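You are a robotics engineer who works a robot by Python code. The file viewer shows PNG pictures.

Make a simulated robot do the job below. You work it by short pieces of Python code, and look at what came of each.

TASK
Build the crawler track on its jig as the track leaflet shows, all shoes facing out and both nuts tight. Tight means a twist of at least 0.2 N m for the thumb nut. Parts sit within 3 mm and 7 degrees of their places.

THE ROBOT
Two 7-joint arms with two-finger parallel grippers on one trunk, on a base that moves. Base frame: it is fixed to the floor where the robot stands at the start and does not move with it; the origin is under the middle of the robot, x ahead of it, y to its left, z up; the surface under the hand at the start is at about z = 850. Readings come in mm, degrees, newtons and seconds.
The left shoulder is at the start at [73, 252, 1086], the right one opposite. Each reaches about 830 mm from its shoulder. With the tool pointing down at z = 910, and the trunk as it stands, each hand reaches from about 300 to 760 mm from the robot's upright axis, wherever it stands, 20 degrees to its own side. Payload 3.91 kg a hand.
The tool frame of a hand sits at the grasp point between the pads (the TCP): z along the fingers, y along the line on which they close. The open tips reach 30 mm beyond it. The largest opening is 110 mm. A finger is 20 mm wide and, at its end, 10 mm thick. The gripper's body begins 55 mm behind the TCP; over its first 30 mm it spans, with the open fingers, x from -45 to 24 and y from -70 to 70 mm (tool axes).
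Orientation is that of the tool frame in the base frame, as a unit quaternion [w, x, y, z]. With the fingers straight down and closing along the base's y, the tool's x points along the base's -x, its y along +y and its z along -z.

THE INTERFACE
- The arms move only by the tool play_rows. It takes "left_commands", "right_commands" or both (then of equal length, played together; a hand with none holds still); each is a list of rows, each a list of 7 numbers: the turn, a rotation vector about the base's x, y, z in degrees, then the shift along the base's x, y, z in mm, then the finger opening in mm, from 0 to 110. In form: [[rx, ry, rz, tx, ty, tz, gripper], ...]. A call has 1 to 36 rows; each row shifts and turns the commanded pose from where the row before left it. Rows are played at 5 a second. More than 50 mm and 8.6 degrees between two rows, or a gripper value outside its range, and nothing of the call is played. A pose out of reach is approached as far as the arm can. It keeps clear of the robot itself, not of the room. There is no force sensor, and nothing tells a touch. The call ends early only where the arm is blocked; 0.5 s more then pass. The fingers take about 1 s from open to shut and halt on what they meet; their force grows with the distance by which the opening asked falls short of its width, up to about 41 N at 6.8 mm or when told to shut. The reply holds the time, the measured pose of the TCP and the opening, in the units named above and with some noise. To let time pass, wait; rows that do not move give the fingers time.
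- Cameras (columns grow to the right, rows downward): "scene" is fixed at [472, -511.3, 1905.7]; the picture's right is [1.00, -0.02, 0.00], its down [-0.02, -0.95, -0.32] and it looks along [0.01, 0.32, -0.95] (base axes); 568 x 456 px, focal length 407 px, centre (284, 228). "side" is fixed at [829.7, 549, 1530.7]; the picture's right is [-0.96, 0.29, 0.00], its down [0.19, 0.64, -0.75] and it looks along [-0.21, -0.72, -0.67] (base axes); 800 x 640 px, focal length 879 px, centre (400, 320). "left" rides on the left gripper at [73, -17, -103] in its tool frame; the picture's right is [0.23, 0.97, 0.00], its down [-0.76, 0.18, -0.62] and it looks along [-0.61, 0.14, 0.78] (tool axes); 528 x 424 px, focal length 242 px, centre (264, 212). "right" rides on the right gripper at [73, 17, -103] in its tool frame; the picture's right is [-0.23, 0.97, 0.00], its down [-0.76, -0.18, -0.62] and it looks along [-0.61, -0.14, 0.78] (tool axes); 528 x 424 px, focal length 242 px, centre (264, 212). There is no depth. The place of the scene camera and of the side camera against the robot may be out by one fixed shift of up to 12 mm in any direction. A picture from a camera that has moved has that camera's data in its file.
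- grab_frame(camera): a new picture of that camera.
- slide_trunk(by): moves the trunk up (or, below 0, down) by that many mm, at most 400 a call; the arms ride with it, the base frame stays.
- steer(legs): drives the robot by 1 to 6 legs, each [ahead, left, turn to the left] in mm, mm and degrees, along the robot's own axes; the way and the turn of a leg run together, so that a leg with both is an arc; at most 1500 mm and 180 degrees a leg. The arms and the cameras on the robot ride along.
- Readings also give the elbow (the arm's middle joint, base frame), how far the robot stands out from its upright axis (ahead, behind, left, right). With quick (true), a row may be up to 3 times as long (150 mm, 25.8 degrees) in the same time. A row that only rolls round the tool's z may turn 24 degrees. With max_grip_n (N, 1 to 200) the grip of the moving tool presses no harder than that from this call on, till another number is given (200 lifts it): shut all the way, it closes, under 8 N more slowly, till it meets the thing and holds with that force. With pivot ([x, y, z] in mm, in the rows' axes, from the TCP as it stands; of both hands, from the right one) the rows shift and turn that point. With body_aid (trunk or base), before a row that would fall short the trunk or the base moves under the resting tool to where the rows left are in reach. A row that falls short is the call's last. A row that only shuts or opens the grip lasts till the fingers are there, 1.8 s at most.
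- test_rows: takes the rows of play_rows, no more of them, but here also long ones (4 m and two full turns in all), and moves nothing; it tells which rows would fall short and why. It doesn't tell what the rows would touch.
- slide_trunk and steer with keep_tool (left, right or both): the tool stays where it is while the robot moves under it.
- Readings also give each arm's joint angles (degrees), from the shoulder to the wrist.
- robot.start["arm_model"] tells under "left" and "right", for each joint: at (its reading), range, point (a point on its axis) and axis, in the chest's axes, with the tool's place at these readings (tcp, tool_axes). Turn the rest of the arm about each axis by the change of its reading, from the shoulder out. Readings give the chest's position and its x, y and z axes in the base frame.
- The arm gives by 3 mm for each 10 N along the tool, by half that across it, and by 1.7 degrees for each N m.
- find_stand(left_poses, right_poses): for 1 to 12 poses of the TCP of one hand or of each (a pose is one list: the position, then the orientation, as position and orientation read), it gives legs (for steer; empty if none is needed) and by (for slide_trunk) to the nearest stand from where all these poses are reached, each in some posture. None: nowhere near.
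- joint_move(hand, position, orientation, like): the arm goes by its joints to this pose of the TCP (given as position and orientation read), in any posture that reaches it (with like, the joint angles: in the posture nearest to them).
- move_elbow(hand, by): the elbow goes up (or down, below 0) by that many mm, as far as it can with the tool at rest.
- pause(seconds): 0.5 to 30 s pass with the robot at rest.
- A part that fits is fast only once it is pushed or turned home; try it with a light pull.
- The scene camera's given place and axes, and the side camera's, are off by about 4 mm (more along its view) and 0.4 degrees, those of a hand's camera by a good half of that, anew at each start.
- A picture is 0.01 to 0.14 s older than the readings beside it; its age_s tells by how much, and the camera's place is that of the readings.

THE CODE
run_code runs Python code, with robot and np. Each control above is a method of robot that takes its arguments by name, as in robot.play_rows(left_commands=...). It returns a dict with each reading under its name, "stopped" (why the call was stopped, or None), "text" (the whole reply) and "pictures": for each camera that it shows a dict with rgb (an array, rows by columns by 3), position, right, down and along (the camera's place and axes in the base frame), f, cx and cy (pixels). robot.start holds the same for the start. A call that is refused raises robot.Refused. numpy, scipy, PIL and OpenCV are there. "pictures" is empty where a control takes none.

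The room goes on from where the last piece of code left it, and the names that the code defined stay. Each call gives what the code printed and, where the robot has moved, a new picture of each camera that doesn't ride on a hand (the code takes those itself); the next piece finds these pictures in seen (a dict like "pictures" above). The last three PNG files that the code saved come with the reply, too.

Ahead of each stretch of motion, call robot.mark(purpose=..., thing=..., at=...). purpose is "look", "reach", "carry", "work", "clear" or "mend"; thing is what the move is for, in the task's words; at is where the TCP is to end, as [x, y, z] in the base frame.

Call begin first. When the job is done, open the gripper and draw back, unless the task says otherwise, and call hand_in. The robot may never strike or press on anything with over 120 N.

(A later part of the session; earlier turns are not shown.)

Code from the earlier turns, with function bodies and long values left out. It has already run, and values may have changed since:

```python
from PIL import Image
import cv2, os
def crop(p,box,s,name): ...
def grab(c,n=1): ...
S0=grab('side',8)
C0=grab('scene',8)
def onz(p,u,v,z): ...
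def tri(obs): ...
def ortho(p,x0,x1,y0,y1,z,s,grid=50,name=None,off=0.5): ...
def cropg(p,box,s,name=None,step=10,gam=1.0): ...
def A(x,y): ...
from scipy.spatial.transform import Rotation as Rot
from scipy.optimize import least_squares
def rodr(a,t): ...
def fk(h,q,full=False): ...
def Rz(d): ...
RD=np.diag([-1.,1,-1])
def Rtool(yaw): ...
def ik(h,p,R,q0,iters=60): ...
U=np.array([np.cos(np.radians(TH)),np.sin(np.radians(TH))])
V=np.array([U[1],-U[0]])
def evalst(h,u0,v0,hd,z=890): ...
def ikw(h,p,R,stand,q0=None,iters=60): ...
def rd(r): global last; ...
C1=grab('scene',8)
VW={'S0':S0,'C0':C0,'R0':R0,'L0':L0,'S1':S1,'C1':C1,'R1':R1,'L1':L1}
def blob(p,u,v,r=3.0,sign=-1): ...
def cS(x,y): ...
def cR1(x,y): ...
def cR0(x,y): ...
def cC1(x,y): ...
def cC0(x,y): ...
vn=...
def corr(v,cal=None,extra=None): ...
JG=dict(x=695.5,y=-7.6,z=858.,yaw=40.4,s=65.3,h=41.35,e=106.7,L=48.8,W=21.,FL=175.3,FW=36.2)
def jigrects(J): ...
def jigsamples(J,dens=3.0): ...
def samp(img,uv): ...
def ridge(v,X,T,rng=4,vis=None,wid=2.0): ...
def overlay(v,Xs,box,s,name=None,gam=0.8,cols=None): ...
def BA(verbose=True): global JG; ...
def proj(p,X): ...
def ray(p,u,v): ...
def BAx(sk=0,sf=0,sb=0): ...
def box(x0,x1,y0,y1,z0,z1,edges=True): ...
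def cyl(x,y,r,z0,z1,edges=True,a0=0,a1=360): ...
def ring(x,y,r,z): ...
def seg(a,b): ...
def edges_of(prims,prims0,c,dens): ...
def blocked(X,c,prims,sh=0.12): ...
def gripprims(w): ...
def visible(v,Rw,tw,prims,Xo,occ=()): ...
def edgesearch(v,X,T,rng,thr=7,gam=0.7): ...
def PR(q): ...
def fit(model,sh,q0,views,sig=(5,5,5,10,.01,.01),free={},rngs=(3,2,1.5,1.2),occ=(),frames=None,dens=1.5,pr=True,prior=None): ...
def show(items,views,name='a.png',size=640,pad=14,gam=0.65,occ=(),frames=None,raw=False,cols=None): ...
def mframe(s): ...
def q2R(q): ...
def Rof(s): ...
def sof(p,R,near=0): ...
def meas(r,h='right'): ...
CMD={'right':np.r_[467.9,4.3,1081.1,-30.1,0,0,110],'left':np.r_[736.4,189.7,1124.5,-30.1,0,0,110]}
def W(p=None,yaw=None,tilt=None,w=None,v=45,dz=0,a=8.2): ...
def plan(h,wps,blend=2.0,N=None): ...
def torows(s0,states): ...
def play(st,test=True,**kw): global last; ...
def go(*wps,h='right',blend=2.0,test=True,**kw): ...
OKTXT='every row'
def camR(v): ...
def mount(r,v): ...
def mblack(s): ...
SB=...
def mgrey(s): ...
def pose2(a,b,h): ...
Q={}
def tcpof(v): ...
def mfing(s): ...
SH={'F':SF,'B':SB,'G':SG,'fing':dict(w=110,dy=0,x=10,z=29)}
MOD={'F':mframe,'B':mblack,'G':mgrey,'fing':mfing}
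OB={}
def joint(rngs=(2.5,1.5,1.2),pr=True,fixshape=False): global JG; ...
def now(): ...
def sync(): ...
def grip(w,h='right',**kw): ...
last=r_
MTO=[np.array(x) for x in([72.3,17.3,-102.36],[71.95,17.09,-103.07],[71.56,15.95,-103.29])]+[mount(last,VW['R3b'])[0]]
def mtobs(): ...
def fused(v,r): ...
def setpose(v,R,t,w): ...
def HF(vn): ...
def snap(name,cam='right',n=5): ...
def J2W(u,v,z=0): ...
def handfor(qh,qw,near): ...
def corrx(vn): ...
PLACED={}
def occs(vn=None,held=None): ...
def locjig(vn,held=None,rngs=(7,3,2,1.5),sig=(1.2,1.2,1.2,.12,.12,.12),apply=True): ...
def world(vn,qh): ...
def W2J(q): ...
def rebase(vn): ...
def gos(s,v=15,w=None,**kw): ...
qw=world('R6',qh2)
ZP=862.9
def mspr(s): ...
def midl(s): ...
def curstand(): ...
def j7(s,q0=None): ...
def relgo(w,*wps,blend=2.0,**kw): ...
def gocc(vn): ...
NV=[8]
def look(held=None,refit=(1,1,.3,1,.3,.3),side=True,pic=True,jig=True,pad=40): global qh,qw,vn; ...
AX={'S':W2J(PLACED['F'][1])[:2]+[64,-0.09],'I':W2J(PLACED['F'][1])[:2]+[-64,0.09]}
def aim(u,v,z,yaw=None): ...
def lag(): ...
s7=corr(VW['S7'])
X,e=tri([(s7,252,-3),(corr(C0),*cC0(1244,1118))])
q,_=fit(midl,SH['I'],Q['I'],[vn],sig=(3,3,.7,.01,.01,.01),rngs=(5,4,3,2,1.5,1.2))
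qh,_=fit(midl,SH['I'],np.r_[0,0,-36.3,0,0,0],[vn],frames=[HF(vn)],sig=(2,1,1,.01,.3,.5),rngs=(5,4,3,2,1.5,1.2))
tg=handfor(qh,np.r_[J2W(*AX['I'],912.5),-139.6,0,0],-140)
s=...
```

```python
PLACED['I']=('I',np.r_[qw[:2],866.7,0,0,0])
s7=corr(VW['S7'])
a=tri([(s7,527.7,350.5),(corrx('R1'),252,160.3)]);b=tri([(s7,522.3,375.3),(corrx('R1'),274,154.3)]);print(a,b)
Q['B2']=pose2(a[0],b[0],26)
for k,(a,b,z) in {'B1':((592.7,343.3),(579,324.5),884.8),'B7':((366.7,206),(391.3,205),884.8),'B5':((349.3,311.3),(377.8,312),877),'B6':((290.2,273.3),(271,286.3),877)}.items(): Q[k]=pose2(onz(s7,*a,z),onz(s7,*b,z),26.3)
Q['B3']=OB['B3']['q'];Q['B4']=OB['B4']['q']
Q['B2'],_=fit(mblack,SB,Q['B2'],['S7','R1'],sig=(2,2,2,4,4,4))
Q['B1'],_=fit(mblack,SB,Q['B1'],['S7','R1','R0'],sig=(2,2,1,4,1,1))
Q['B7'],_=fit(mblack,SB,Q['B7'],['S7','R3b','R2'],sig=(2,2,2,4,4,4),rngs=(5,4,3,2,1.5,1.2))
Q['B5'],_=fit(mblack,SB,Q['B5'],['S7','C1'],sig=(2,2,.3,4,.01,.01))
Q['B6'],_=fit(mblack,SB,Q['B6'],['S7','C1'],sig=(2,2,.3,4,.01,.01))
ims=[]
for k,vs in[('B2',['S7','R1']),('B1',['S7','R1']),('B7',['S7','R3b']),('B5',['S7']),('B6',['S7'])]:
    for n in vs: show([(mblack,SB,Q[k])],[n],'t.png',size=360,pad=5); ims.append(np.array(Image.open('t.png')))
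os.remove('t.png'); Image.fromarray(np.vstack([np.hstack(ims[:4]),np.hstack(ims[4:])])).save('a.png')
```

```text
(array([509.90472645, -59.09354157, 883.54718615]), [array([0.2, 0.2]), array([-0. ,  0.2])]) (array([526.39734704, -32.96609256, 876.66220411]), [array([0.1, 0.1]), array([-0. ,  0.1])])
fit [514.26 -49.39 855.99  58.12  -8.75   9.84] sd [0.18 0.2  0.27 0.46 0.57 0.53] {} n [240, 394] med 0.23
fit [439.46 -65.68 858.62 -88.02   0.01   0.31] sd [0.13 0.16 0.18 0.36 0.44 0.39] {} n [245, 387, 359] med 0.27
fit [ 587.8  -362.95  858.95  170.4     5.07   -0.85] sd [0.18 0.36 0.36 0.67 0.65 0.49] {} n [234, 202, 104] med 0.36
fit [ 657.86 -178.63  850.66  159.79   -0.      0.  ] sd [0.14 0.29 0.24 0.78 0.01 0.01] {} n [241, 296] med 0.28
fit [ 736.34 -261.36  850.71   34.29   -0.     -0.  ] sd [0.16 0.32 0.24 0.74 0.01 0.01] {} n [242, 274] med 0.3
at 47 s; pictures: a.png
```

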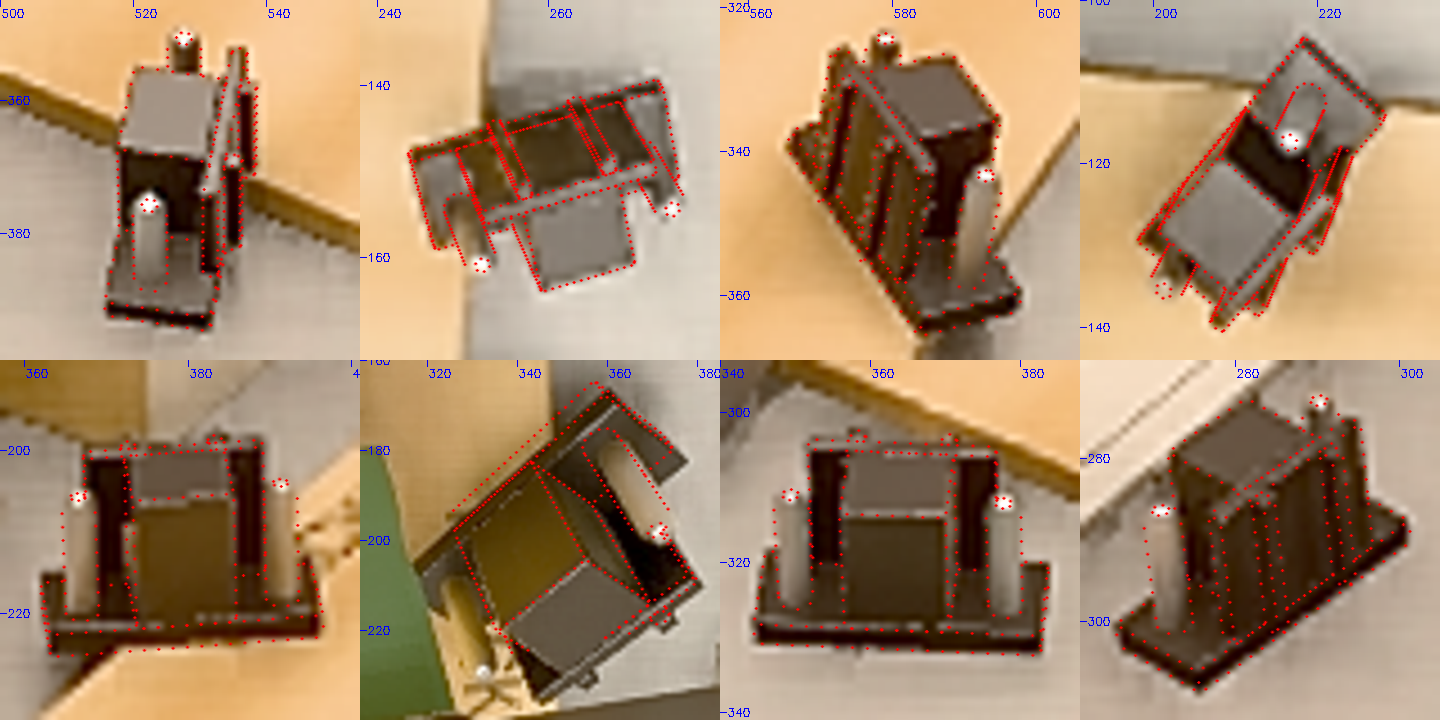

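```python
PV=38.63; PE=102.63
PK={'S':(PE,0,-90),'I':(-PE,0,90),'F1':(-64,-PV,180),'F2':(0,-PV,180),'F3':(64,-PV,180),'N1':(-64,PV,0),'N2':(0,PV,0),'N3':(64,PV,0)}
print('pocket centre offsets',JG['h']-PV,JG['e']-PE,(SB['y0']+SB['y1'])/2)
def wrap(a,near): return a+360*np.round((near-a)/360)
def grasp(q,rel,yawnear,off=(0,0,37)):
    """hand state at offset off in the part's frame, hand yaw = part yaw + rel"""
    R,t=PR(q); return sof(t+R@np.array(off,float),R@Rz(rel)@RD,yawnear)
def upof(s): return -Rof(s)[:,2]
def approach(k,t,rel,yawnear,w,relw,lift=50,off=(0,0,37),hov=32,name='link',via=None,zt=957):
    global gs,cur
    gs=grasp(Q[k],rel,yawnear,off); cur=dict(k=k,t=t,rel=rel,off=off,w=w); u=upof(gs)
    print('IK',j7(gs))
    robot.mark(purpose='reach',thing=name,at=[float(x) for x in gs[:3]])
    p0=CMD['right'][:3]; top=gs[:3]+u*(hov+20); d=top[:2]-p0[:2]; d=d/np.linalg.norm(d)
    wps=[W(dz=lift,v=20)]+(via or [])+[W(np.r_[top[:2]-d*20,max(zt,top[2]+4)],gs[3],gs[4:6],w=w),W(top,v=28),W(gs[:3]+u*hov,v=16)]
    if relw is None: go(*wps)
    else: relgo(relw,*wps)
def sight(sig=(3,3,1,4,.5,.5),rngs=(6,5,4,3,2,1.5,1.2),pic=True,q0=None):
    global qp
    if q0 is None: look(jig=False); q0=Q[cur['k']]
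    t=cur['t']; best=None
    for dx,dy in[(0,0),(2,0),(-2,0),(0,2),(0,-2)]:
        q,_=fit(MOD[t],SH[t],q0+[dx,dy,0,0,0,0],[vn],sig=sig,rngs=rngs[3:],pr=False,prior=q0,occ=cur.get('occ',())); sc=score(t,q,vn)
        if best is None or sc>best[0]: best=(sc,q)
    qp,_=fit(MOD[t],SH[t],best[1],[vn],sig=sig,rngs=rngs[-2:],prior=q0,occ=cur.get('occ',())); print('  moved by',(qp-Q[cur['k']]).round(2),'score',round(best[0],2))
    if pic: show([(MOD[t],SH[t],qp)],[vn],raw=True,pad=30,size=520)
def score(t,q,vn,F=None,occ=()):
    v=corr(VW[vn]);R,tt=PR(q)
    if F is not None: tt=F[0]@tt+F[1];R=F[0]@R
    pm=MOD[t](SH[t]);Xo,To=edges_of(pm,pm,R.T@(v['position']-tt),1.5);vis=visible(v,R,tt,pm,Xo,occ);X=Xo[vis]@R.T+tt
    ok,pos,n,wt=edgesearch(v,X,To[vis]@R.T,1.2); e=((proj(v,X)-pos)*n).sum(1); return float((ok*wt*np.exp(-(e/0.7)**2)).mean())
def take(force=25,w=None):
    global qh
    rebase(vn); g=grasp(qp,cur['rel'],CMD['right'][3],cur['off']); u=upof(g)
    go(W(g[:3]+u*20,g[3],g[4:6],w=w,v=12),W(g[:3],v=13))
    grip(0,max_grip_n=force); look(jig=False); t=cur['t']
    R,tt=PR(np.r_[0,0,0,-cur['rel'],0,0]); q0=np.r_[-R@np.array(cur['off']),-cur['rel'],0,0]; best=None
    for dx in(0,-1.5,1.5,-3,3):
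        q,_=fit(MOD[t],SH[t],q0+[dx,0,0,0,0,0],[vn],frames=[HF(vn)],sig=(2,.7,1.2,2,.7,1),rngs=(3,2,1.5,1.2),pr=False,prior=q0); sc=score(t,q,vn,HF(vn))
        if best is None or sc>best[0]: best=(sc,q)
    qh,_=fit(MOD[t],SH[t],best[1],[vn],frames=[HF(vn)],sig=(2,.7,1.2,2,.7,1),rngs=(1.5,1.2),prior=q0); print('  score',round(best[0],2))
    show([(MOD[t],SH[t],qh)],[vn],'h.png',frames=[HF(vn)],raw=True,pad=25,size=520)
rebase(vn)
approach('B3','B',-90,-110,47,72,name='black link')
sight()
```

```text
pocket centre offsets 2.0097773725422883 1.9582918318538276 2.01325941735524
IK (array([118,  67, -88, 130, -91,  91, -40]), np.float64(0.0), array([ 168., -300., 1082.]))
r t 50.5 n 13 at [ 443.2 -161.6  924.3 -108.    -0.1    0.1] err [-0.9 -0.1 -3.3  0.3 -0.1  0.1] w 47.7 q [123  67 -86 129 -86  94 -40]
R17 fused [ 444.09 -161.32  925.04 -108.     -0.03    0.12] -cmd [-0.05  0.17 -2.56  0.3  -0.03  0.12]
fit [ 444.47 -162.13  859.22  -18.47   -0.03   -0.11] sd [0.16 0.24 0.59 0.36 0.32 0.32] {} n [404] med 0.26
  moved by [ 0.33 -0.64  0.62 -0.17 -0.03 -0.11] score 0.4
at 50 s; pictures: scene, side, a.png
```

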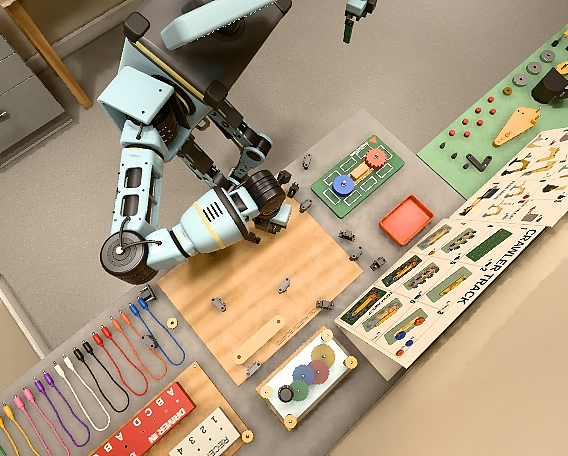

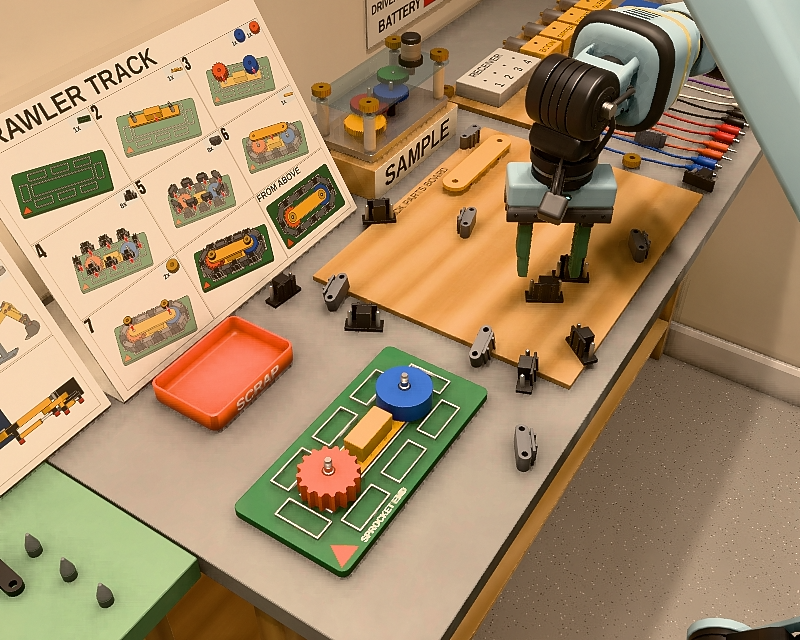

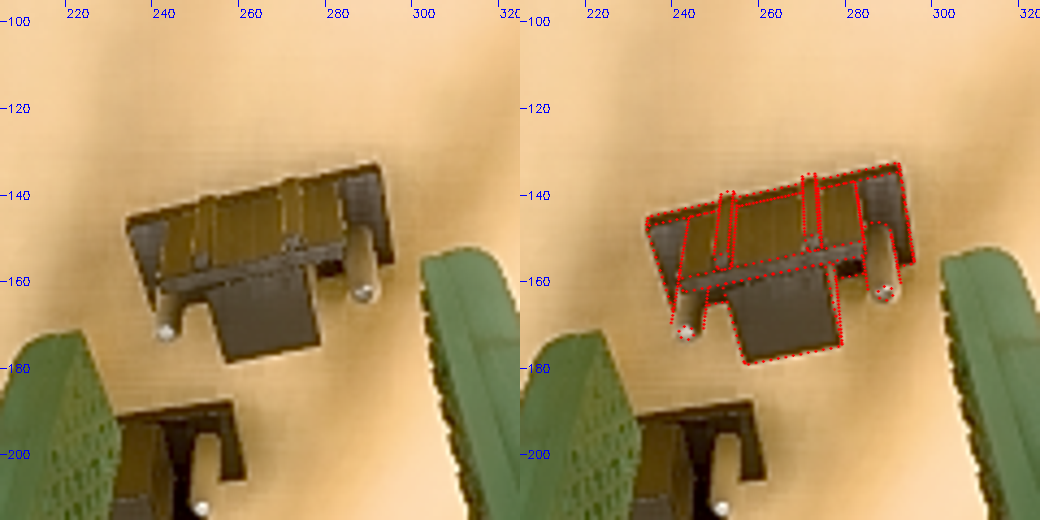

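```python
SB['rz']=6
take()
```

```text
r t 51.9 n 5 at [ 443.6 -163.3  896.5 -108.6   -0.     0.3] err [-0.8 -1.2  0.3 -0.2 -0.   0.4] w 47.7 q [122  67 -91 129 -89  90 -40]
r t 52.8 n 1 at [ 443.7 -163.2  896.4 -108.6   -0.     0.3] err [-0.7 -1.1  0.2 -0.1 -0.   0.4] w 35.7 q [122  67 -91 129 -89  90 -40]
R18 fused [ 443.79 -163.02  895.96 -108.48   -0.      0.21] -cmd [-0.62 -0.9  -0.26 -0.01  0.03  0.32]
fit [ -0.26   0.08 -37.12  89.94   0.07   0.28] sd [0.3  0.19 0.61 0.38 0.42 0.39] {} n [326] med 0.25
  score 0.37
at 53 s; pictures: scene, side, h.png
```

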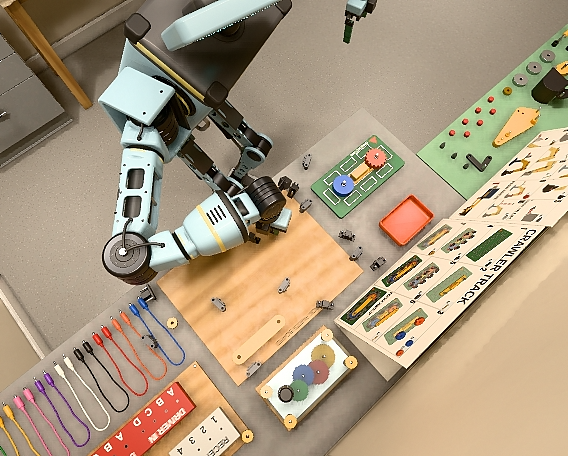

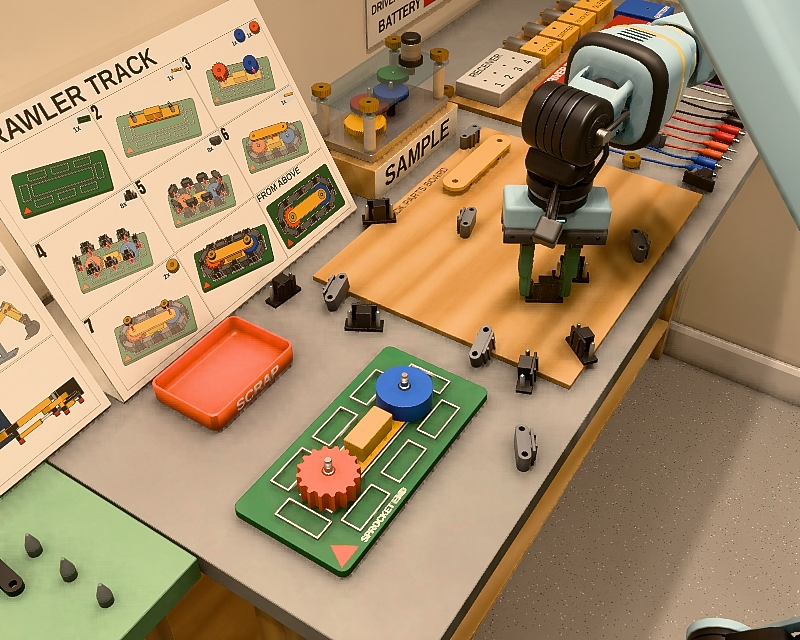

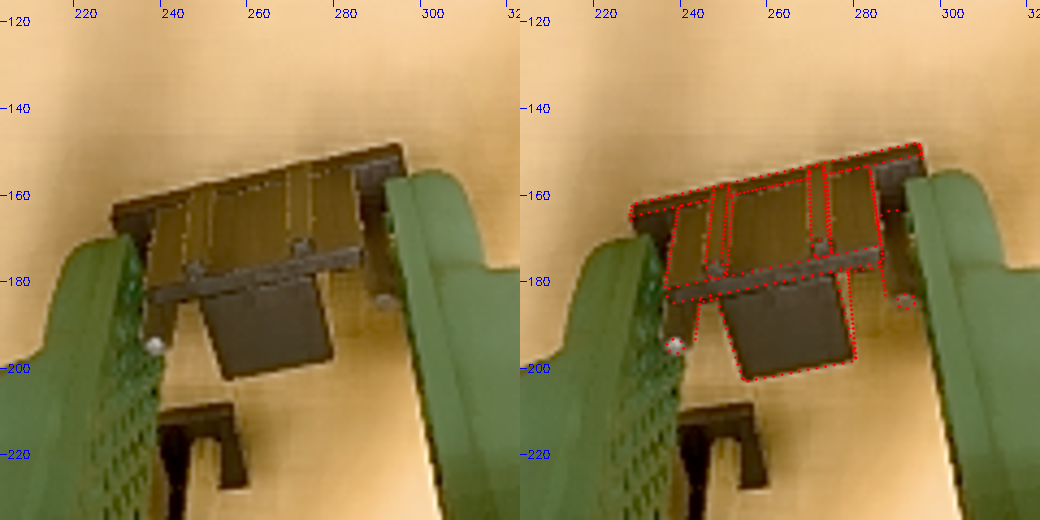

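```python
def carry(tgt,z,near,out=2.5,name='link',zt=958,lift=45,via=None,zend=None):
    global T_
    T_=tgt; u,v,y=tgt; o=Rz(y)[:2,:2]@[0,out]
    tg=handfor(qh,np.r_[J2W(u+o[0],v+o[1],z),JG['yaw']+y,0,0],near); print('IK',j7(tg))
    robot.mark(purpose='carry',thing=name,at=[float(tg[0]),float(tg[1]),float(tg[2]-(z-(zend or ZP)))])
    p0=CMD['right'][:3]; d=tg[:2]-p0[:2]; d/=np.linalg.norm(d)
    wps=[W(p0+upof(CMD['right'])*lift,v=20)]+(via or [W(np.r_[p0[:2]+d*20,zt],v=30)])+[W(np.r_[tg[:2]-d*8,zt],tg[3],tg[4:6]),W(np.r_[tg[:2],zt-12],v=14),W(tg[:3],v=15)]
    go(*wps); look(cur['t'],refit=(.7,.5,.3,.7,.3,.3),pad=30)
def errj():
    e=W2J(qw); return np.r_[e[:2]-T_[:2],e[2],wrap(e[3]-T_[2],0),e[4:6]]
def settle(z,pic=True):
    rebase(vn); s=aim(*T_[:2],z,T_[2]); dz=CMD['right'][2]-s[2]
    go(W(s[:3]+[0,0,0.35*dz],s[3],s[4:6],v=3.5),W(s[:3],v=3),blend=1); look(cur['t'],refit=(.5,.4,.2,.5,.3,.3),pic=pic,pad=30); print('ERR',errj().round(2))
def seat(zend,press=3.0,gain=0.8,v=3.5):
    rebase(vn); s=aim(*T_[:2],qw[2],T_[2]); s=CMD['right'][:6]+gain*(s-CMD['right'][:6]); s[4:6]=CMD['right'][4:6]
    go(W(s[:3]-[0,0,.5],s[3],s[4:6],v=1.5),W(s[:3]-[0,0,qw[2]-zend+press],v=v),blend=1); look(cur['t'],refit=(.5,.4,.5,.5,.4,.4),pad=30); print('ERR',errj().round(2))
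carry(PK['S'],875,-140,name='black link'); print(errj().round(2))
```

```text
IK (array([125,  -8, -95,  52, -83,  88, -10]), np.float64(0.0), array([ 501.,  -61., 1108.]))
r t 56.7 n 17 at [ 781.    66.3  911.2 -140.    -0.2    0.4] err [ 0.5 -1.7 -0.9 -0.4 -0.   0.2] w 35.7 q [124  -9 -92  51 -86  91 -10]
R19 fused [ 781.55   67.5   910.49 -140.03   -0.11    0.44] -cmd [ 1.09 -0.46 -1.63 -0.46  0.02  0.18]
R19 locjig d [-0.21 -0.35  0.39 -0.    0.01  0.01] sd [0.28 0.44 0.83 0.12 0.12 0.12] n 10 med 0.05
   st [ 781.34   67.16  910.88 -140.02   -0.12    0.45] -cmd [ 0.88 -0.81 -1.24 -0.45  0.02  0.19]
fit [ -0.28   0.12 -37.1   90.2    0.06   0.34] sd [0.18 0.13 0.27 0.35 0.26 0.23] {} n [299] med 0.22
  part (hand cam) in jig [105.22  -1.14 873.78 -90.19   0.05   0.15]
  part (side cam) in jig [105.21  -1.03 873.78 -90.3    0.05   0.15] n 114
[  2.59  -1.14 873.78  -0.19   0.05   0.15]
at 57 s; pictures: scene, side, a.png
```

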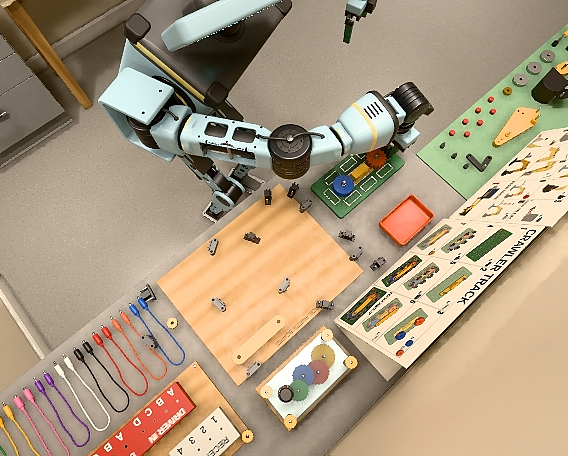

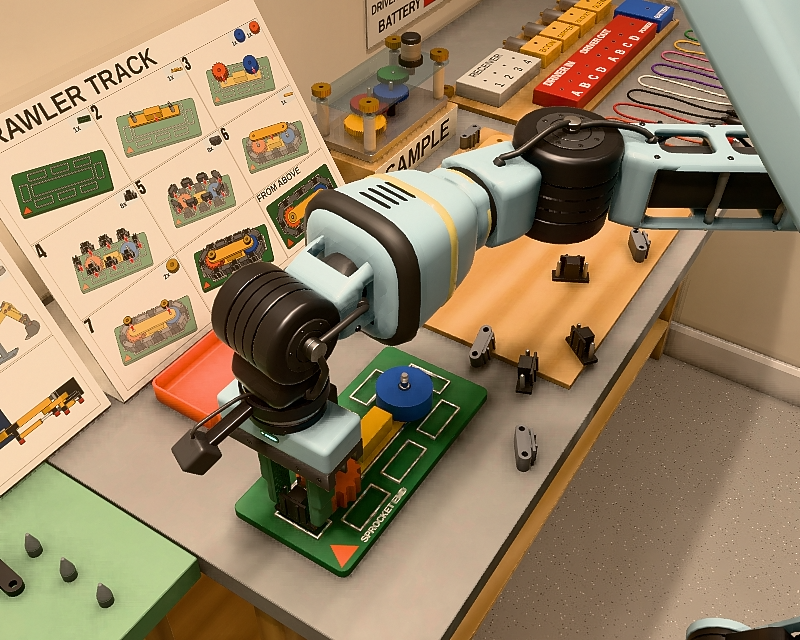

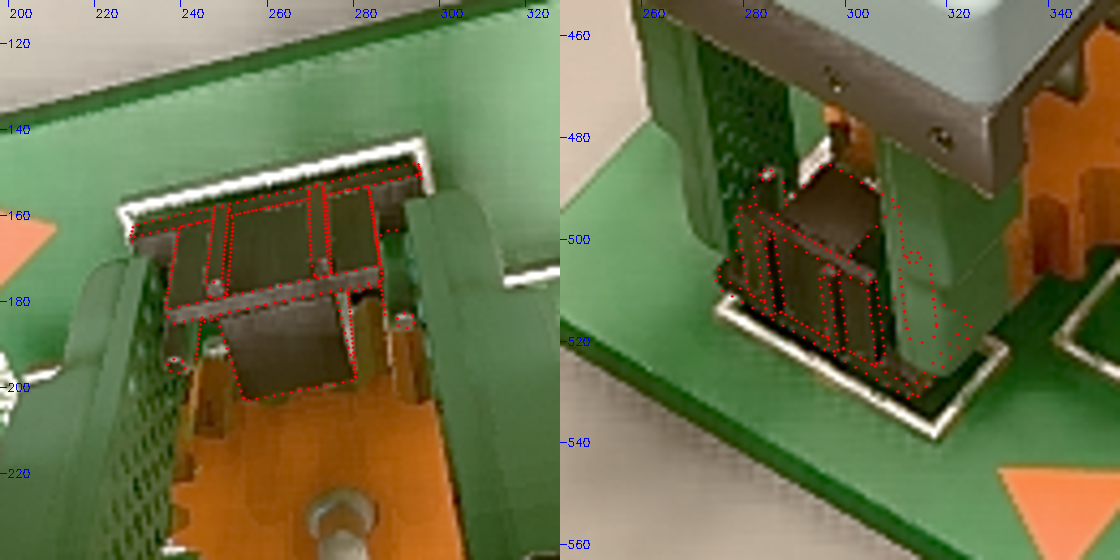

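```python
def mjig(s):
    x0,x1,y0,y1=s['x0'],s['x1'],s['y0'],s['y1']; c=9
    p=[box(x0,x1,y0,y1,-s['t'],-0.05,False)]
    for z in(0,-s['t']): p+=[seg([x0+c,y,z],[x1-c,y,z]) for y in(y0,y1)]+[seg([x,y0+c,z],[x,y1-c,z]) for x in(x0,x1)]
    T=[[s['ax'],s['ay'],0.1],[s['bx'],s['by'],0.1],[s['cx'],s['cy'],0.1]]
    return p+[seg(T[i],T[(i+1)%3]) for i in range(3)]
qJ=np.r_[JG['x'],JG['y'],ZP,JG['yaw'],0,0]
tp=[W2J(np.r_[onz(corr(S0),*A(*q),ZP),0,0,0])[:2] for q in[(526,1050),(668,1056),(584,1166),(50,868),(590,1180),(1312,288),(825,55)]]; print(np.round(tp,1))
SJ=dict(x0=-130,x1=130,y0=-65,y1=65,t=12,ax=tp[0][0],ay=tp[0][1],bx=tp[1][0],by=tp[1][1],cx=tp[2][0],cy=tp[2][1])
im=ortho(corr(S0),540,860,-160,160,ZP,3,grid=0)
M=cv2.getRotationMatrix2D(((JG['x']-540)*3,(160-JG['y'])*3),-JG['yaw'],1); im=cv2.warpAffine(im,M,(960,960))
g=(im[...,1].astype(int)-im[...,0]>15); cx,cy=int((JG['x']-540)*3),int((160-JG['y'])*3)
r_=np.where(g[cy-170])[0]; c_=np.where(g[:,cx+100])[0]; print((r_[[0,-1]]-cx)/3,-(c_[[0,-1]]-cy)/3)
SJ.update(x0=(r_[0]-cx)/3,x1=-(r_[0]-cx)/3,y0=-(c_[-1]-cy)/3,y1=(c_[-1]-cy)/3)
_,SJ=fit(mjig,SJ,qJ,['S0','R4','R5','R9','R10','R11','R14'],sig=[.001]*6,free={k:2 for k in SJ},occ=occs(),dens=3)
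MOD['J']=mjig;SH['J']=SJ
show([(mjig,SJ,qJ)],['S0','R11'],size=640,pad=0,occ=occs())
```

```text
[[ 113.    36.1]
 [ 100.4   57.8]
 [ 126.4   58.3]
 [ 128.9  -59.9]
 [ 128.    60.8]
 [-124.6   63.5]
 [-128.3  -59.9]]
[-128.66666667  133.33333333] [ 66.         -63.33333333]
fit [700.44  -0.11 862.9   40.37  -0.     0.  ] sd [0. 0. 0. 0. 0. 0.] {'x0': -129.15, 'x1': 129.21, 'y0': -63.81, 'y1': 63.44, 't': 11.25, 'ax': 113.01, 'ay': 35.66, 'bx': 99.7, 'by': 58.0, 'cx': 126.26, 'cy': 58.06} n [246, 94, 90, 173, 167, 156, 77] med 0.14
at 57 s; pictures: a.png
```

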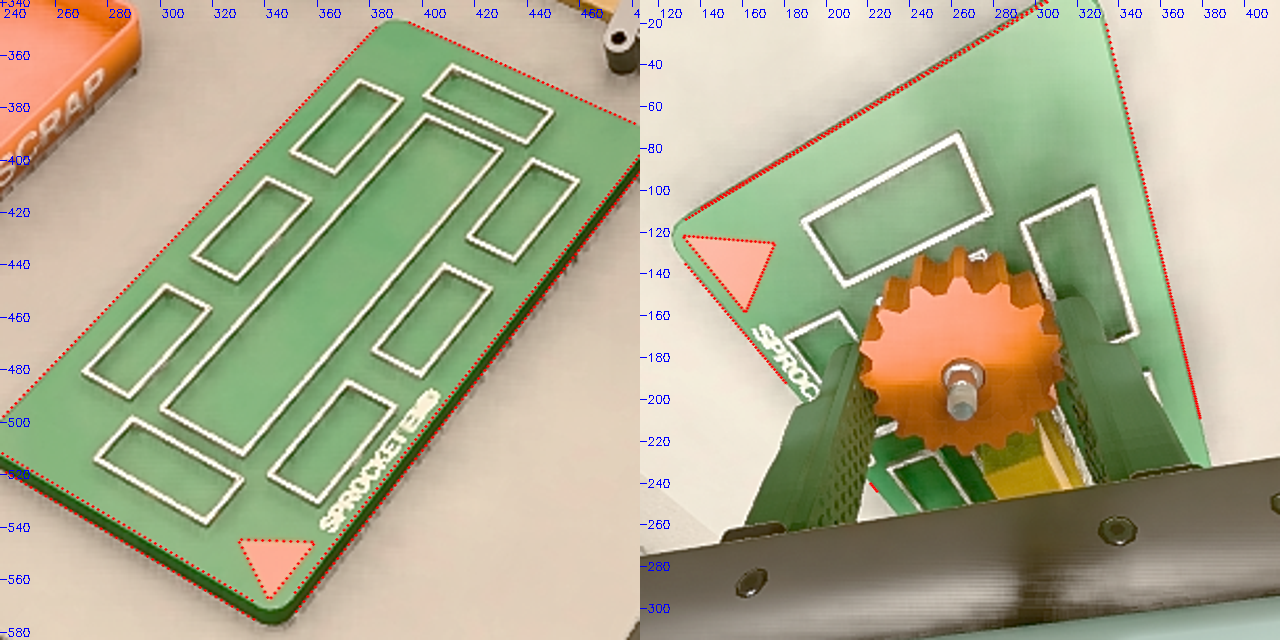

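```python
def loc(vn,sn,held=None,hs=(.7,.5,.3,.7,.3,.3),rngs=(6,3,2,1.5,1.2),sig=(1.2,1.2,1.2,.12,.12,.12),usejig=True,wside=0.6):
    global qh
    v=VW[vn]; R0_,t0,w=v.get('fus',v['tcp']); v['fus']=(R0_,t0,w); Xj,Tj=jigsamples(JG); sv=corr(VW[sn])
    n_=12 if held else 6; x=np.zeros(n_); sg=np.r_[sig,hs][:n_]; qh0=qh.copy() if held else None
    def vw(x):
        u=dict(v); setpose(u,Rot.from_rotvec(np.radians(x[3:6])).as_matrix()@R0_,t0+x[:3],w); return corr(u)
    def hp(u,x): R,t=PR(qh0+x[6:12]); H=u['tcp'][0]@RD; return H@R,H@t+u['tcp'][1]
    stat=[('J',np.r_[JG['x'],JG['y'],ZP,JG['yaw'],0,0],0.7)]+[(t,q,0.35) for t,q in PLACED.values()]
    hpm=MOD[held](SH[held]) if held else None
    for it,rng in enumerate(rngs):
        u=vw(x); oc=occs(); och=oc+([(*hp(u,x),hpm)] if held else []); B=[]
        vis=np.ones(len(Xj),bool)
        for d in(-1.5,1.5): vis&=visible(u,np.eye(3),np.zeros(3),[],Xj+d*np.cross([0,0,1.],Tj),och)
        idx,pos,n=ridge(u,Xj,Tj,rng=rng,vis=vis)
        if len(idx): B.append((lambda x,u,X=Xj[idx],pos=pos,n=n:((proj(u,X)-pos)*n).sum(1),np.ones(len(idx))/0.4**2/max(1,len(idx)/50),'lines'))
        XX=[];TT=[];WW=[]
        for j,(t,q,wt0) in enumerate(stat):
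            if it==0 and j>0: break
            R,tt=PR(q); pm=MOD[t](SH[t]); Xo,To=edges_of(pm,pm,R.T@(u['position']-tt),2.0); vis=visible(u,R,tt,pm,Xo,[o for i,o in enumerate(och) if i!=j-1])
            XX.append(Xo[vis]@R.T+tt);TT.append(To[vis]@R.T);WW.append(np.full(vis.sum(),wt0))
        XX=np.vstack(XX)
        if len(XX):
            ok,pos,n,wt=edgesearch(u,XX,np.vstack(TT),min(rng,4)); wt=wt*np.concatenate(WW)
            if ok.sum(): B.append((lambda x,u,X=XX[ok],pos=pos[ok],n=n[ok]:((proj(u,X)-pos)*n).sum(1),wt[ok]/0.6**2/max(1,ok.sum()/150),'stat'))
        if held and it>0:
            R,tt=hp(u,x); go_=[(u['tcp'][0],u['tcp'][1],gripprims(w)+[box(-45,45,-75,75,-400,-54),box(40,105,-15,45,-140,-70)])]
            for cam,o_,w0,tag in[(u,oc,1,'held'),(sv,oc+go_,wside,'side')]:
                if tag=='side' and it<2: continue
                Xo,To=edges_of(hpm,hpm,R.T@(cam['position']-tt),1.5 if tag=='held' else 2.2); vis=visible(cam,R,tt,hpm,Xo,o_)
                if vis.sum()<5: continue
                ok,pos,n,wt=edgesearch(cam,Xo[vis]@R.T+tt,To[vis]@R.T,min(rng,2.2))
                def f(x,u,X=Xo[vis][ok],pos=pos[ok],n=n[ok],tag=tag):
                    R,tt=hp(u,x); return ((proj(u if tag=='held' else sv,X@R.T+tt)-pos)*n).sum(1)
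                if ok.sum(): B.append((f,w0*wt[ok]/0.7**2,tag))
        def F(x): u=vw(x); return np.concatenate([b[0](x,u) for b in B])
        Wt=np.concatenate([b[1] for b in B]); r0=F(x); J=np.stack([(F(x+np.eye(n_)[j]*.01)-r0)/.01 for j in range(n_)],1); dx=np.zeros(n_)
        for k in range(10):
            rr=r0+J@dx; ww=Wt/(1+(rr/(0.35*rng))**2)**2; H=J.T@(J*ww[:,None])+np.diag(1/sg**2); dx=np.linalg.solve(H,-J.T@(ww*r0)-x/sg**2)
        x=x+dx
    o=0;s=''
    for b in B: m=len(b[1]); s+=f' {b[2]}:{m}/{np.median(np.abs(rr[o:o+m])):.2f}'; o+=m
    R=Rot.from_rotvec(np.radians(x[3:6])).as_matrix()@R0_; setpose(v,R,t0+x[:3],w); v['st']=sof(t0+x[:3],R,CMD['right'][3])
    if held: qh=qh0+x[6:]
    print(vn,'loc d',x[:3].round(1),'sd',np.sqrt(np.diag(np.linalg.inv(H)))[:3].round(2),s,'| st-cmd',(v['st']-v['cmd'][:6]).round(2),'| qh',qh.round(2) if held else '')
def jigcheck(sn):
    sv=corr(VW[sn]); Xj,Tj=jigsamples(JG); vis=visible(sv,np.eye(3),np.zeros(3),[],Xj,occs()); idx,pos,n=ridge(sv,Xj,Tj,rng=2.5,vis=vis)
    if len(idx)<15: return None
    f=lambda d:np.r_[((proj(sv,jigsamples({**JG,'x':JG['x']+d[0],'y':JG['y']+d[1],'yaw':JG['yaw']+d[2]})[0][idx])-pos)*n).sum(1),d*0.1]
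    s=least_squares(f,np.zeros(3),loss='cauchy',f_scale=.3); return s.x.round(2),len(idx)
def snap(name,cam='right',n=5):
    v=grab(cam,n); v['cam']=cam; v['name']=name
    if cam=='right':
        MTO.append(mount(last,v)[0]); setpose(v,*fused(v,last),last['right_width'])
        v['cmd']=CMD['right'].copy(); v['st']=sof(v['tcp'][1],v['tcp'][0],CMD['right'][3])
    VW[name]=v; return v
def look(held=None,refit=(.7,.5,.3,.7,.3,.3),pic=True,jig=True,pad=40,name='a.png'):
    global qw,vn,sn
    NV[0]+=1; vn=f'R{NV[0]}'; sn=f'S{NV[0]}'; snap(vn); snap(sn,'side')
    if jig:
        jc=jigcheck(sn)
        if jc is not None and np.abs(jc[0]).max()>0.35: print('!! JIG SHIFT?',jc)
        loc(vn,sn,held,refit)
    if held:
        qw=world(vn,qh)
        if pic: showheld(held,pad,name)
def showheld(held,pad=30,name='a.png',size=520):
    show([(MOD[held],SH[held],qw)],[vn],'t.png',occ=occs(),pad=pad,size=size); a=np.array(Image.open('t.png'))
    show([(MOD[held],SH[held],qw)],[sn],'t.png',occ=occs()+gocc(vn),pad=pad,size=size); b=np.array(Image.open('t.png')); os.remove('t.png')
    Image.fromarray(np.hstack([a,b])).save(name)
def play(st,test=True,**kw):
    global last
    n=len(next(iter(st.values())))
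    for i in range(0,n,36):
        args={h+'_commands':torows(CMD[h],s[i:i+36]) for h,s in st.items()}
        if test:
            t=robot.test_rows(**args); play.t=t
            if test=='only': print(t['text']); return
            if not t['text'].lower().startswith(OKTXT): print('TEST:',t['text']); raise RuntimeError('unreachable')
        r=robot.play_rows(**args,**kw)
        for h,s in st.items(): CMD[h]=s[i:i+36][-1].copy()
        last=r
        if r['stopped']: print('STOPPED',r['stopped'],r['text'][:600]); break
    for h in st:
        m=meas(r,h); print(h[0],'t',r['t'],'n',n,'at',m[:4].round(1),'err',(m-CMD[h][:6]).round(1),'w',r[h+'_width'],'j7',r[h+'_joint angles'][6])
    if r['stopped']: raise RuntimeError('stopped')
    return r
sn='S19'; print(jigcheck(sn)); loc(vn,sn,'B'); qw=world(vn,qh); print(errj().round(2))
settle(868)
```

```text
(array([-0.02,  0.09, -0.01]), 105)
R19 loc d [-0.2 -0.3  0.6] sd [0.12 0.15 0.19]  lines:19/0.08 stat:243/0.13 held:299/0.22 side:114/0.25 | st-cmd [ 0.86 -0.79 -1.03 -0.44  0.02  0.2 ] | qh [ -0.32   0.14 -37.08  90.3    0.09   0.41]
[  2.62  -1.14 874.01  -0.09   0.08   0.1 ]
r t 57.6 n 4 at [ 777.5   66.7  906.1 -140. ] err [-1.   0.3  1.  -0.1  0.   0.1] w 35.7 j7 -9.4
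R20 loc d [ 1.2  0.  -0.2] sd [0.11 0.13 0.18]  lines:21/0.09 stat:244/0.15 held:304/0.22 side:110/0.27 | st-cmd [-0.2   0.12  0.55 -0.09  0.04  0.15] | qh [ -0.27   0.15 -37.06  90.29   0.09   0.36]
ERR [ -0.18   0.3  868.56  -0.1    0.01   0.18]
at 58 s; pictures: scene, side, a.png
```

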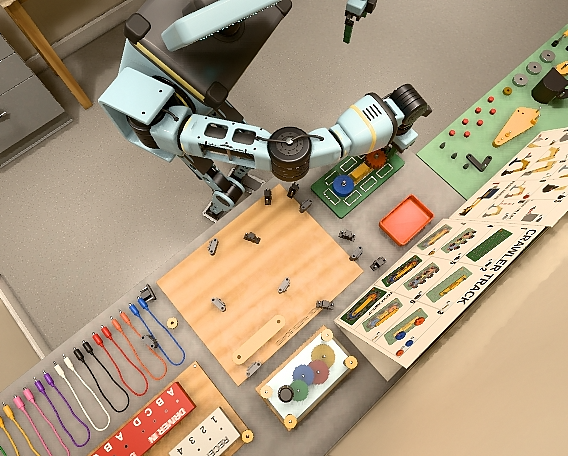

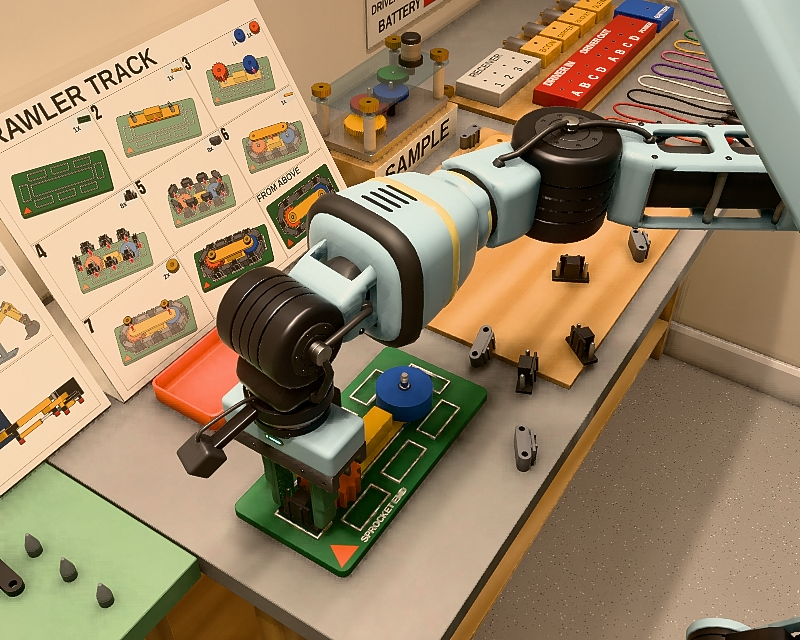

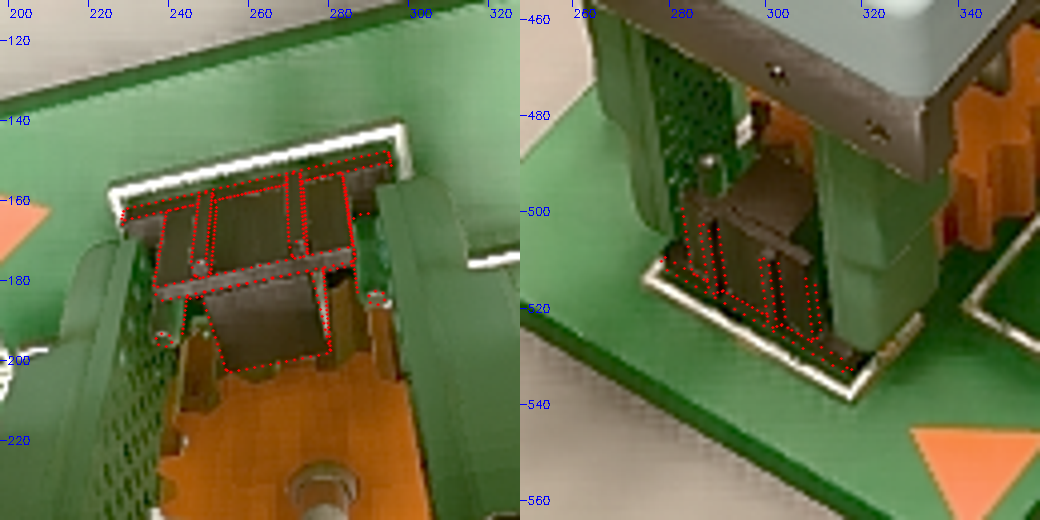

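```python
import inspect
def gocc_(R,t,w): return [(R,t,gripprims(w)+[box(-50,50,-50,50,-400,-120),box(55,100,-8,42,-130,-78)])]
def gocc(vn): return gocc_(*VW[vn]['tcp'])
def loc(vn,sn,held=None,hs=(.7,.5,.3,.7,.3,.3),rngs=(6,3,2,1.5,1.2),sig=(1.2,1.2,1.2,.12,.12,.12),wside=0.6,extra=()):
    global qh
    v=VW[vn]; R0_,t0,w=v.get('fus',v['tcp']); v['fus']=(R0_,t0,w); Xj,Tj=jigsamples(JG); sv=corr(VW[sn])
    n_=12 if held else 6; x=np.zeros(n_); sg=np.r_[sig,hs][:n_]; qh0=qh.copy() if held else None
    def vw(x):
        u=dict(v); setpose(u,Rot.from_rotvec(np.radians(x[3:6])).as_matrix()@R0_,t0+x[:3],w); return corr(u)
    def hp(u,x): R,t=PR(qh0+x[6:12]); H=u['tcp'][0]@RD; return H@R,H@t+u['tcp'][1]
    stat=[('J',np.r_[JG['x'],JG['y'],ZP,JG['yaw'],0,0],0.7)]+[(t,q,0.35) for t,q in PLACED.values()]
    hpm=MOD[held](SH[held]) if held else None
    for it,rng in enumerate(rngs):
        u=vw(x); oc=occs(); och=oc+([(*hp(u,x),hpm)] if held else []); B=[]
        vis=np.ones(len(Xj),bool)
        for d in(-1.5,1.5): vis&=visible(u,np.eye(3),np.zeros(3),[],Xj+d*np.cross([0,0,1.],Tj),och)
        idx,pos,n=ridge(u,Xj,Tj,rng=rng,vis=vis)
        if len(idx): B.append((lambda x,u,X=Xj[idx],pos=pos,n=n:((proj(u,X)-pos)*n).sum(1),np.ones(len(idx))/0.4**2/max(1,len(idx)/50),'lines'))
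        XX=[];TT=[];WW=[]
        for j,(t,q,wt0) in enumerate(stat):
            if it==0 and j>0: break
            R,tt=PR(q); pm=MOD[t](SH[t]); Xo,To=edges_of(pm,pm,R.T@(u['position']-tt),2.0); vis=visible(u,R,tt,pm,Xo,[o for i,o in enumerate(och) if i!=j-1])
            XX.append(Xo[vis]@R.T+tt);TT.append(To[vis]@R.T);WW.append(np.full(vis.sum(),wt0))
        XX=np.vstack(XX)
        if len(XX):
            ok,pos,n,wt=edgesearch(u,XX,np.vstack(TT),min(rng,4)); wt=wt*np.concatenate(WW)
            if ok.sum(): B.append((lambda x,u,X=XX[ok],pos=pos[ok],n=n[ok]:((proj(u,X)-pos)*n).sum(1),wt[ok]/0.6**2/max(1,ok.sum()/150),'stat'))
        if held and it>0:
            R,tt=hp(u,x); go_=gocc_(*u['tcp'])
            for cam,o_,w0,tag in[(u,oc,1,'held'),(sv,oc+go_,wside,'side')]:
                if tag=='side' and (it<2 or wside==0): continue
                Xo,To=edges_of(hpm,hpm,R.T@(cam['position']-tt),1.5 if tag=='held' else 2.2); vis=visible(cam,R,tt,hpm,Xo,o_)
                if vis.sum()<5: continue
                ok,pos,n,wt=edgesearch(cam,Xo[vis]@R.T+tt,To[vis]@R.T,min(rng,2.2))
                def f(x,u,X=Xo[vis][ok],pos=pos[ok],n=n[ok],tag=tag):
                    R,tt=hp(u,x); return ((proj(u if tag=='held' else sv,X@R.T+tt)-pos)*n).sum(1)
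                if ok.sum(): B.append((f,w0*wt[ok]/0.7**2,tag))
        def F(x): u=vw(x); return np.concatenate([b[0](x,u) for b in B])
        Wt=np.concatenate([b[1] for b in B]); r0=F(x); J=np.stack([(F(x+np.eye(n_)[j]*.01)-r0)/.01 for j in range(n_)],1); dx=np.zeros(n_)
        for k in range(10):
            rr=r0+J@dx; ww=Wt/(1+(rr/(0.35*rng))**2)**2; H=J.T@(J*ww[:,None])+np.diag(1/sg**2); dx=np.linalg.solve(H,-J.T@(ww*r0)-x/sg**2)
        x=x+dx
    o=0;s=''
    for b in B: m=len(b[1]); s+=f' {b[2]}:{m}/{np.median(np.abs(rr[o:o+m])):.2f}'; o+=m
    R=Rot.from_rotvec(np.radians(x[3:6])).as_matrix()@R0_; setpose(v,R,t0+x[:3],w); v['st']=sof(t0+x[:3],R,CMD['right'][3])
    if held: qh=qh0+x[6:]
    print(vn,'loc d',x[:3].round(1),'sd',np.sqrt(np.diag(np.linalg.inv(H)))[:3].round(2),s,'| st-cmd',(v['st']-v['cmd'][:6]).round(2),'| qh',qh.round(2) if held else '')
robot.mark(purpose='work',thing='black link',at=[float(x) for x in CMD['right'][:3]-[0,0,5]])
seat(ZP)
```

```text
r t 58.6 n 4 at [ 777.6   65.2  899.6 -139.5] err [-0.9 -1.2  2.6  0.4  0.  -0.2] w 35.7 j7 -9.9
R21 loc d [0.6 0.1 1. ] sd [0.11 0.13 0.17]  lines:15/0.09 stat:240/0.14 held:307/0.24 side:175/0.31 | st-cmd [-0.06  0.2   3.17  0.42  0.08 -0.14] | qh [ -0.11   0.14 -36.94  90.35   0.07   0.05]
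ERR [ -0.08   0.3  863.19   0.46  -0.1    0.29]
at 59 s; pictures: scene, side, a.png
```

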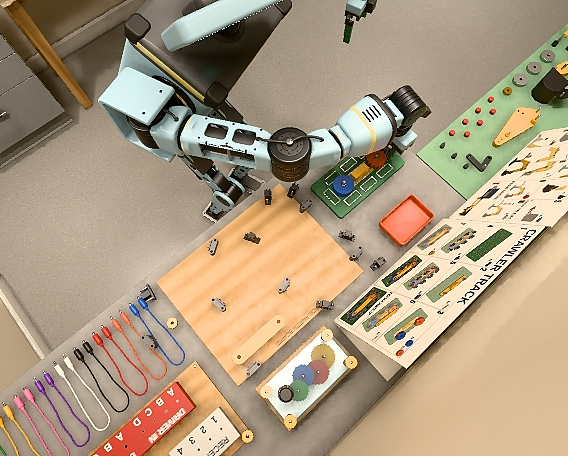

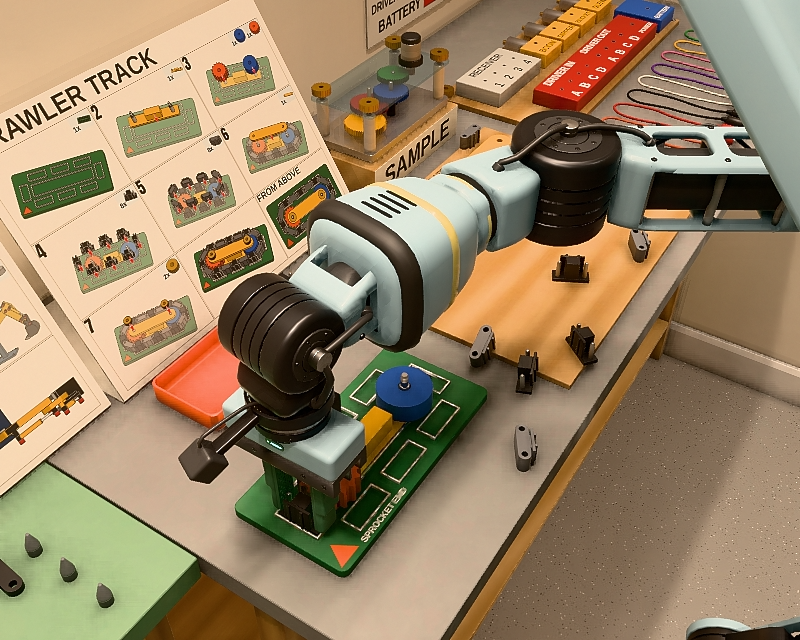

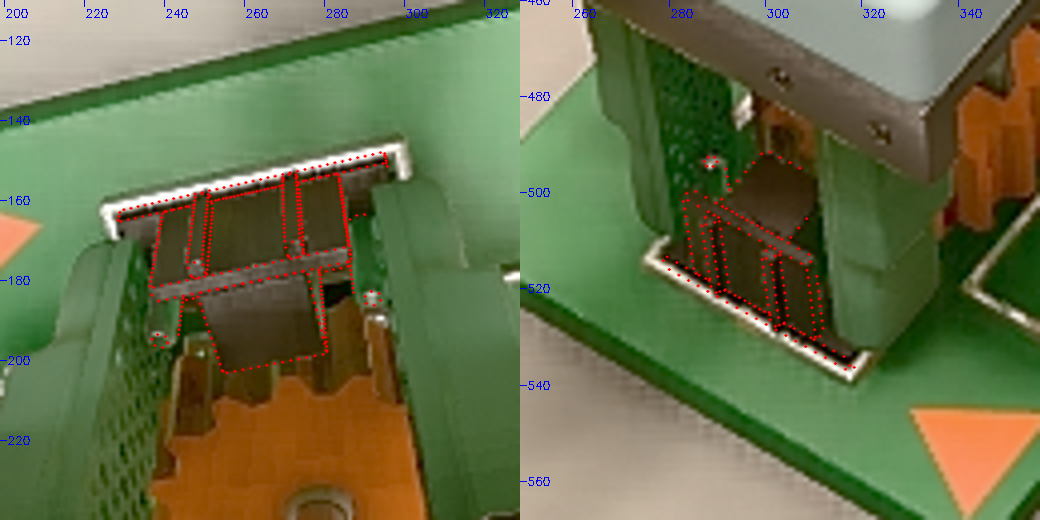

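```python
def occs(vn=None,held=None):
    return [(*PR(q),MOD[t](SH[t])) for k,(t,q) in PLACED.items()]+[(Rz(JG['yaw']),np.array([JG['x'],JG['y'],0]),[box(-113,113,-49.5,49.5,855,865.2)])]
def done(name,z=None):
    q=qw.copy(); q[4:6]=0
    if z is not None: q[2]=z
    PLACED[name]=(cur['t'],q); rebase(vn)
    CMD['right'][2]-=0.0
done('bS',ZP+.1)
approach('B4','B',90,-110,47,45,name='black link')
sight()
```

```text
IK (array([114,  77, -83, 134, -91,  91, -42]), np.float64(0.0), array([ 111., -293., 1078.]))
r t 62.8 n 18 at [ 398.7 -184.   925.6 -112.2] err [-1.1 -0.6 -2.1 -0.5 -0.1 -0.2] w 47.0 j7 -41.9
fit [ 399.88 -184.96  859.6   158.23   -0.07   -0.08] sd [0.15 0.24 0.57 0.37 0.35 0.33] {} n [358] med 0.21
  moved by [ 0.07 -1.51  0.91 -0.12 -0.07 -0.08] score 0.5
at 63 s; pictures: scene, side, a.png
```

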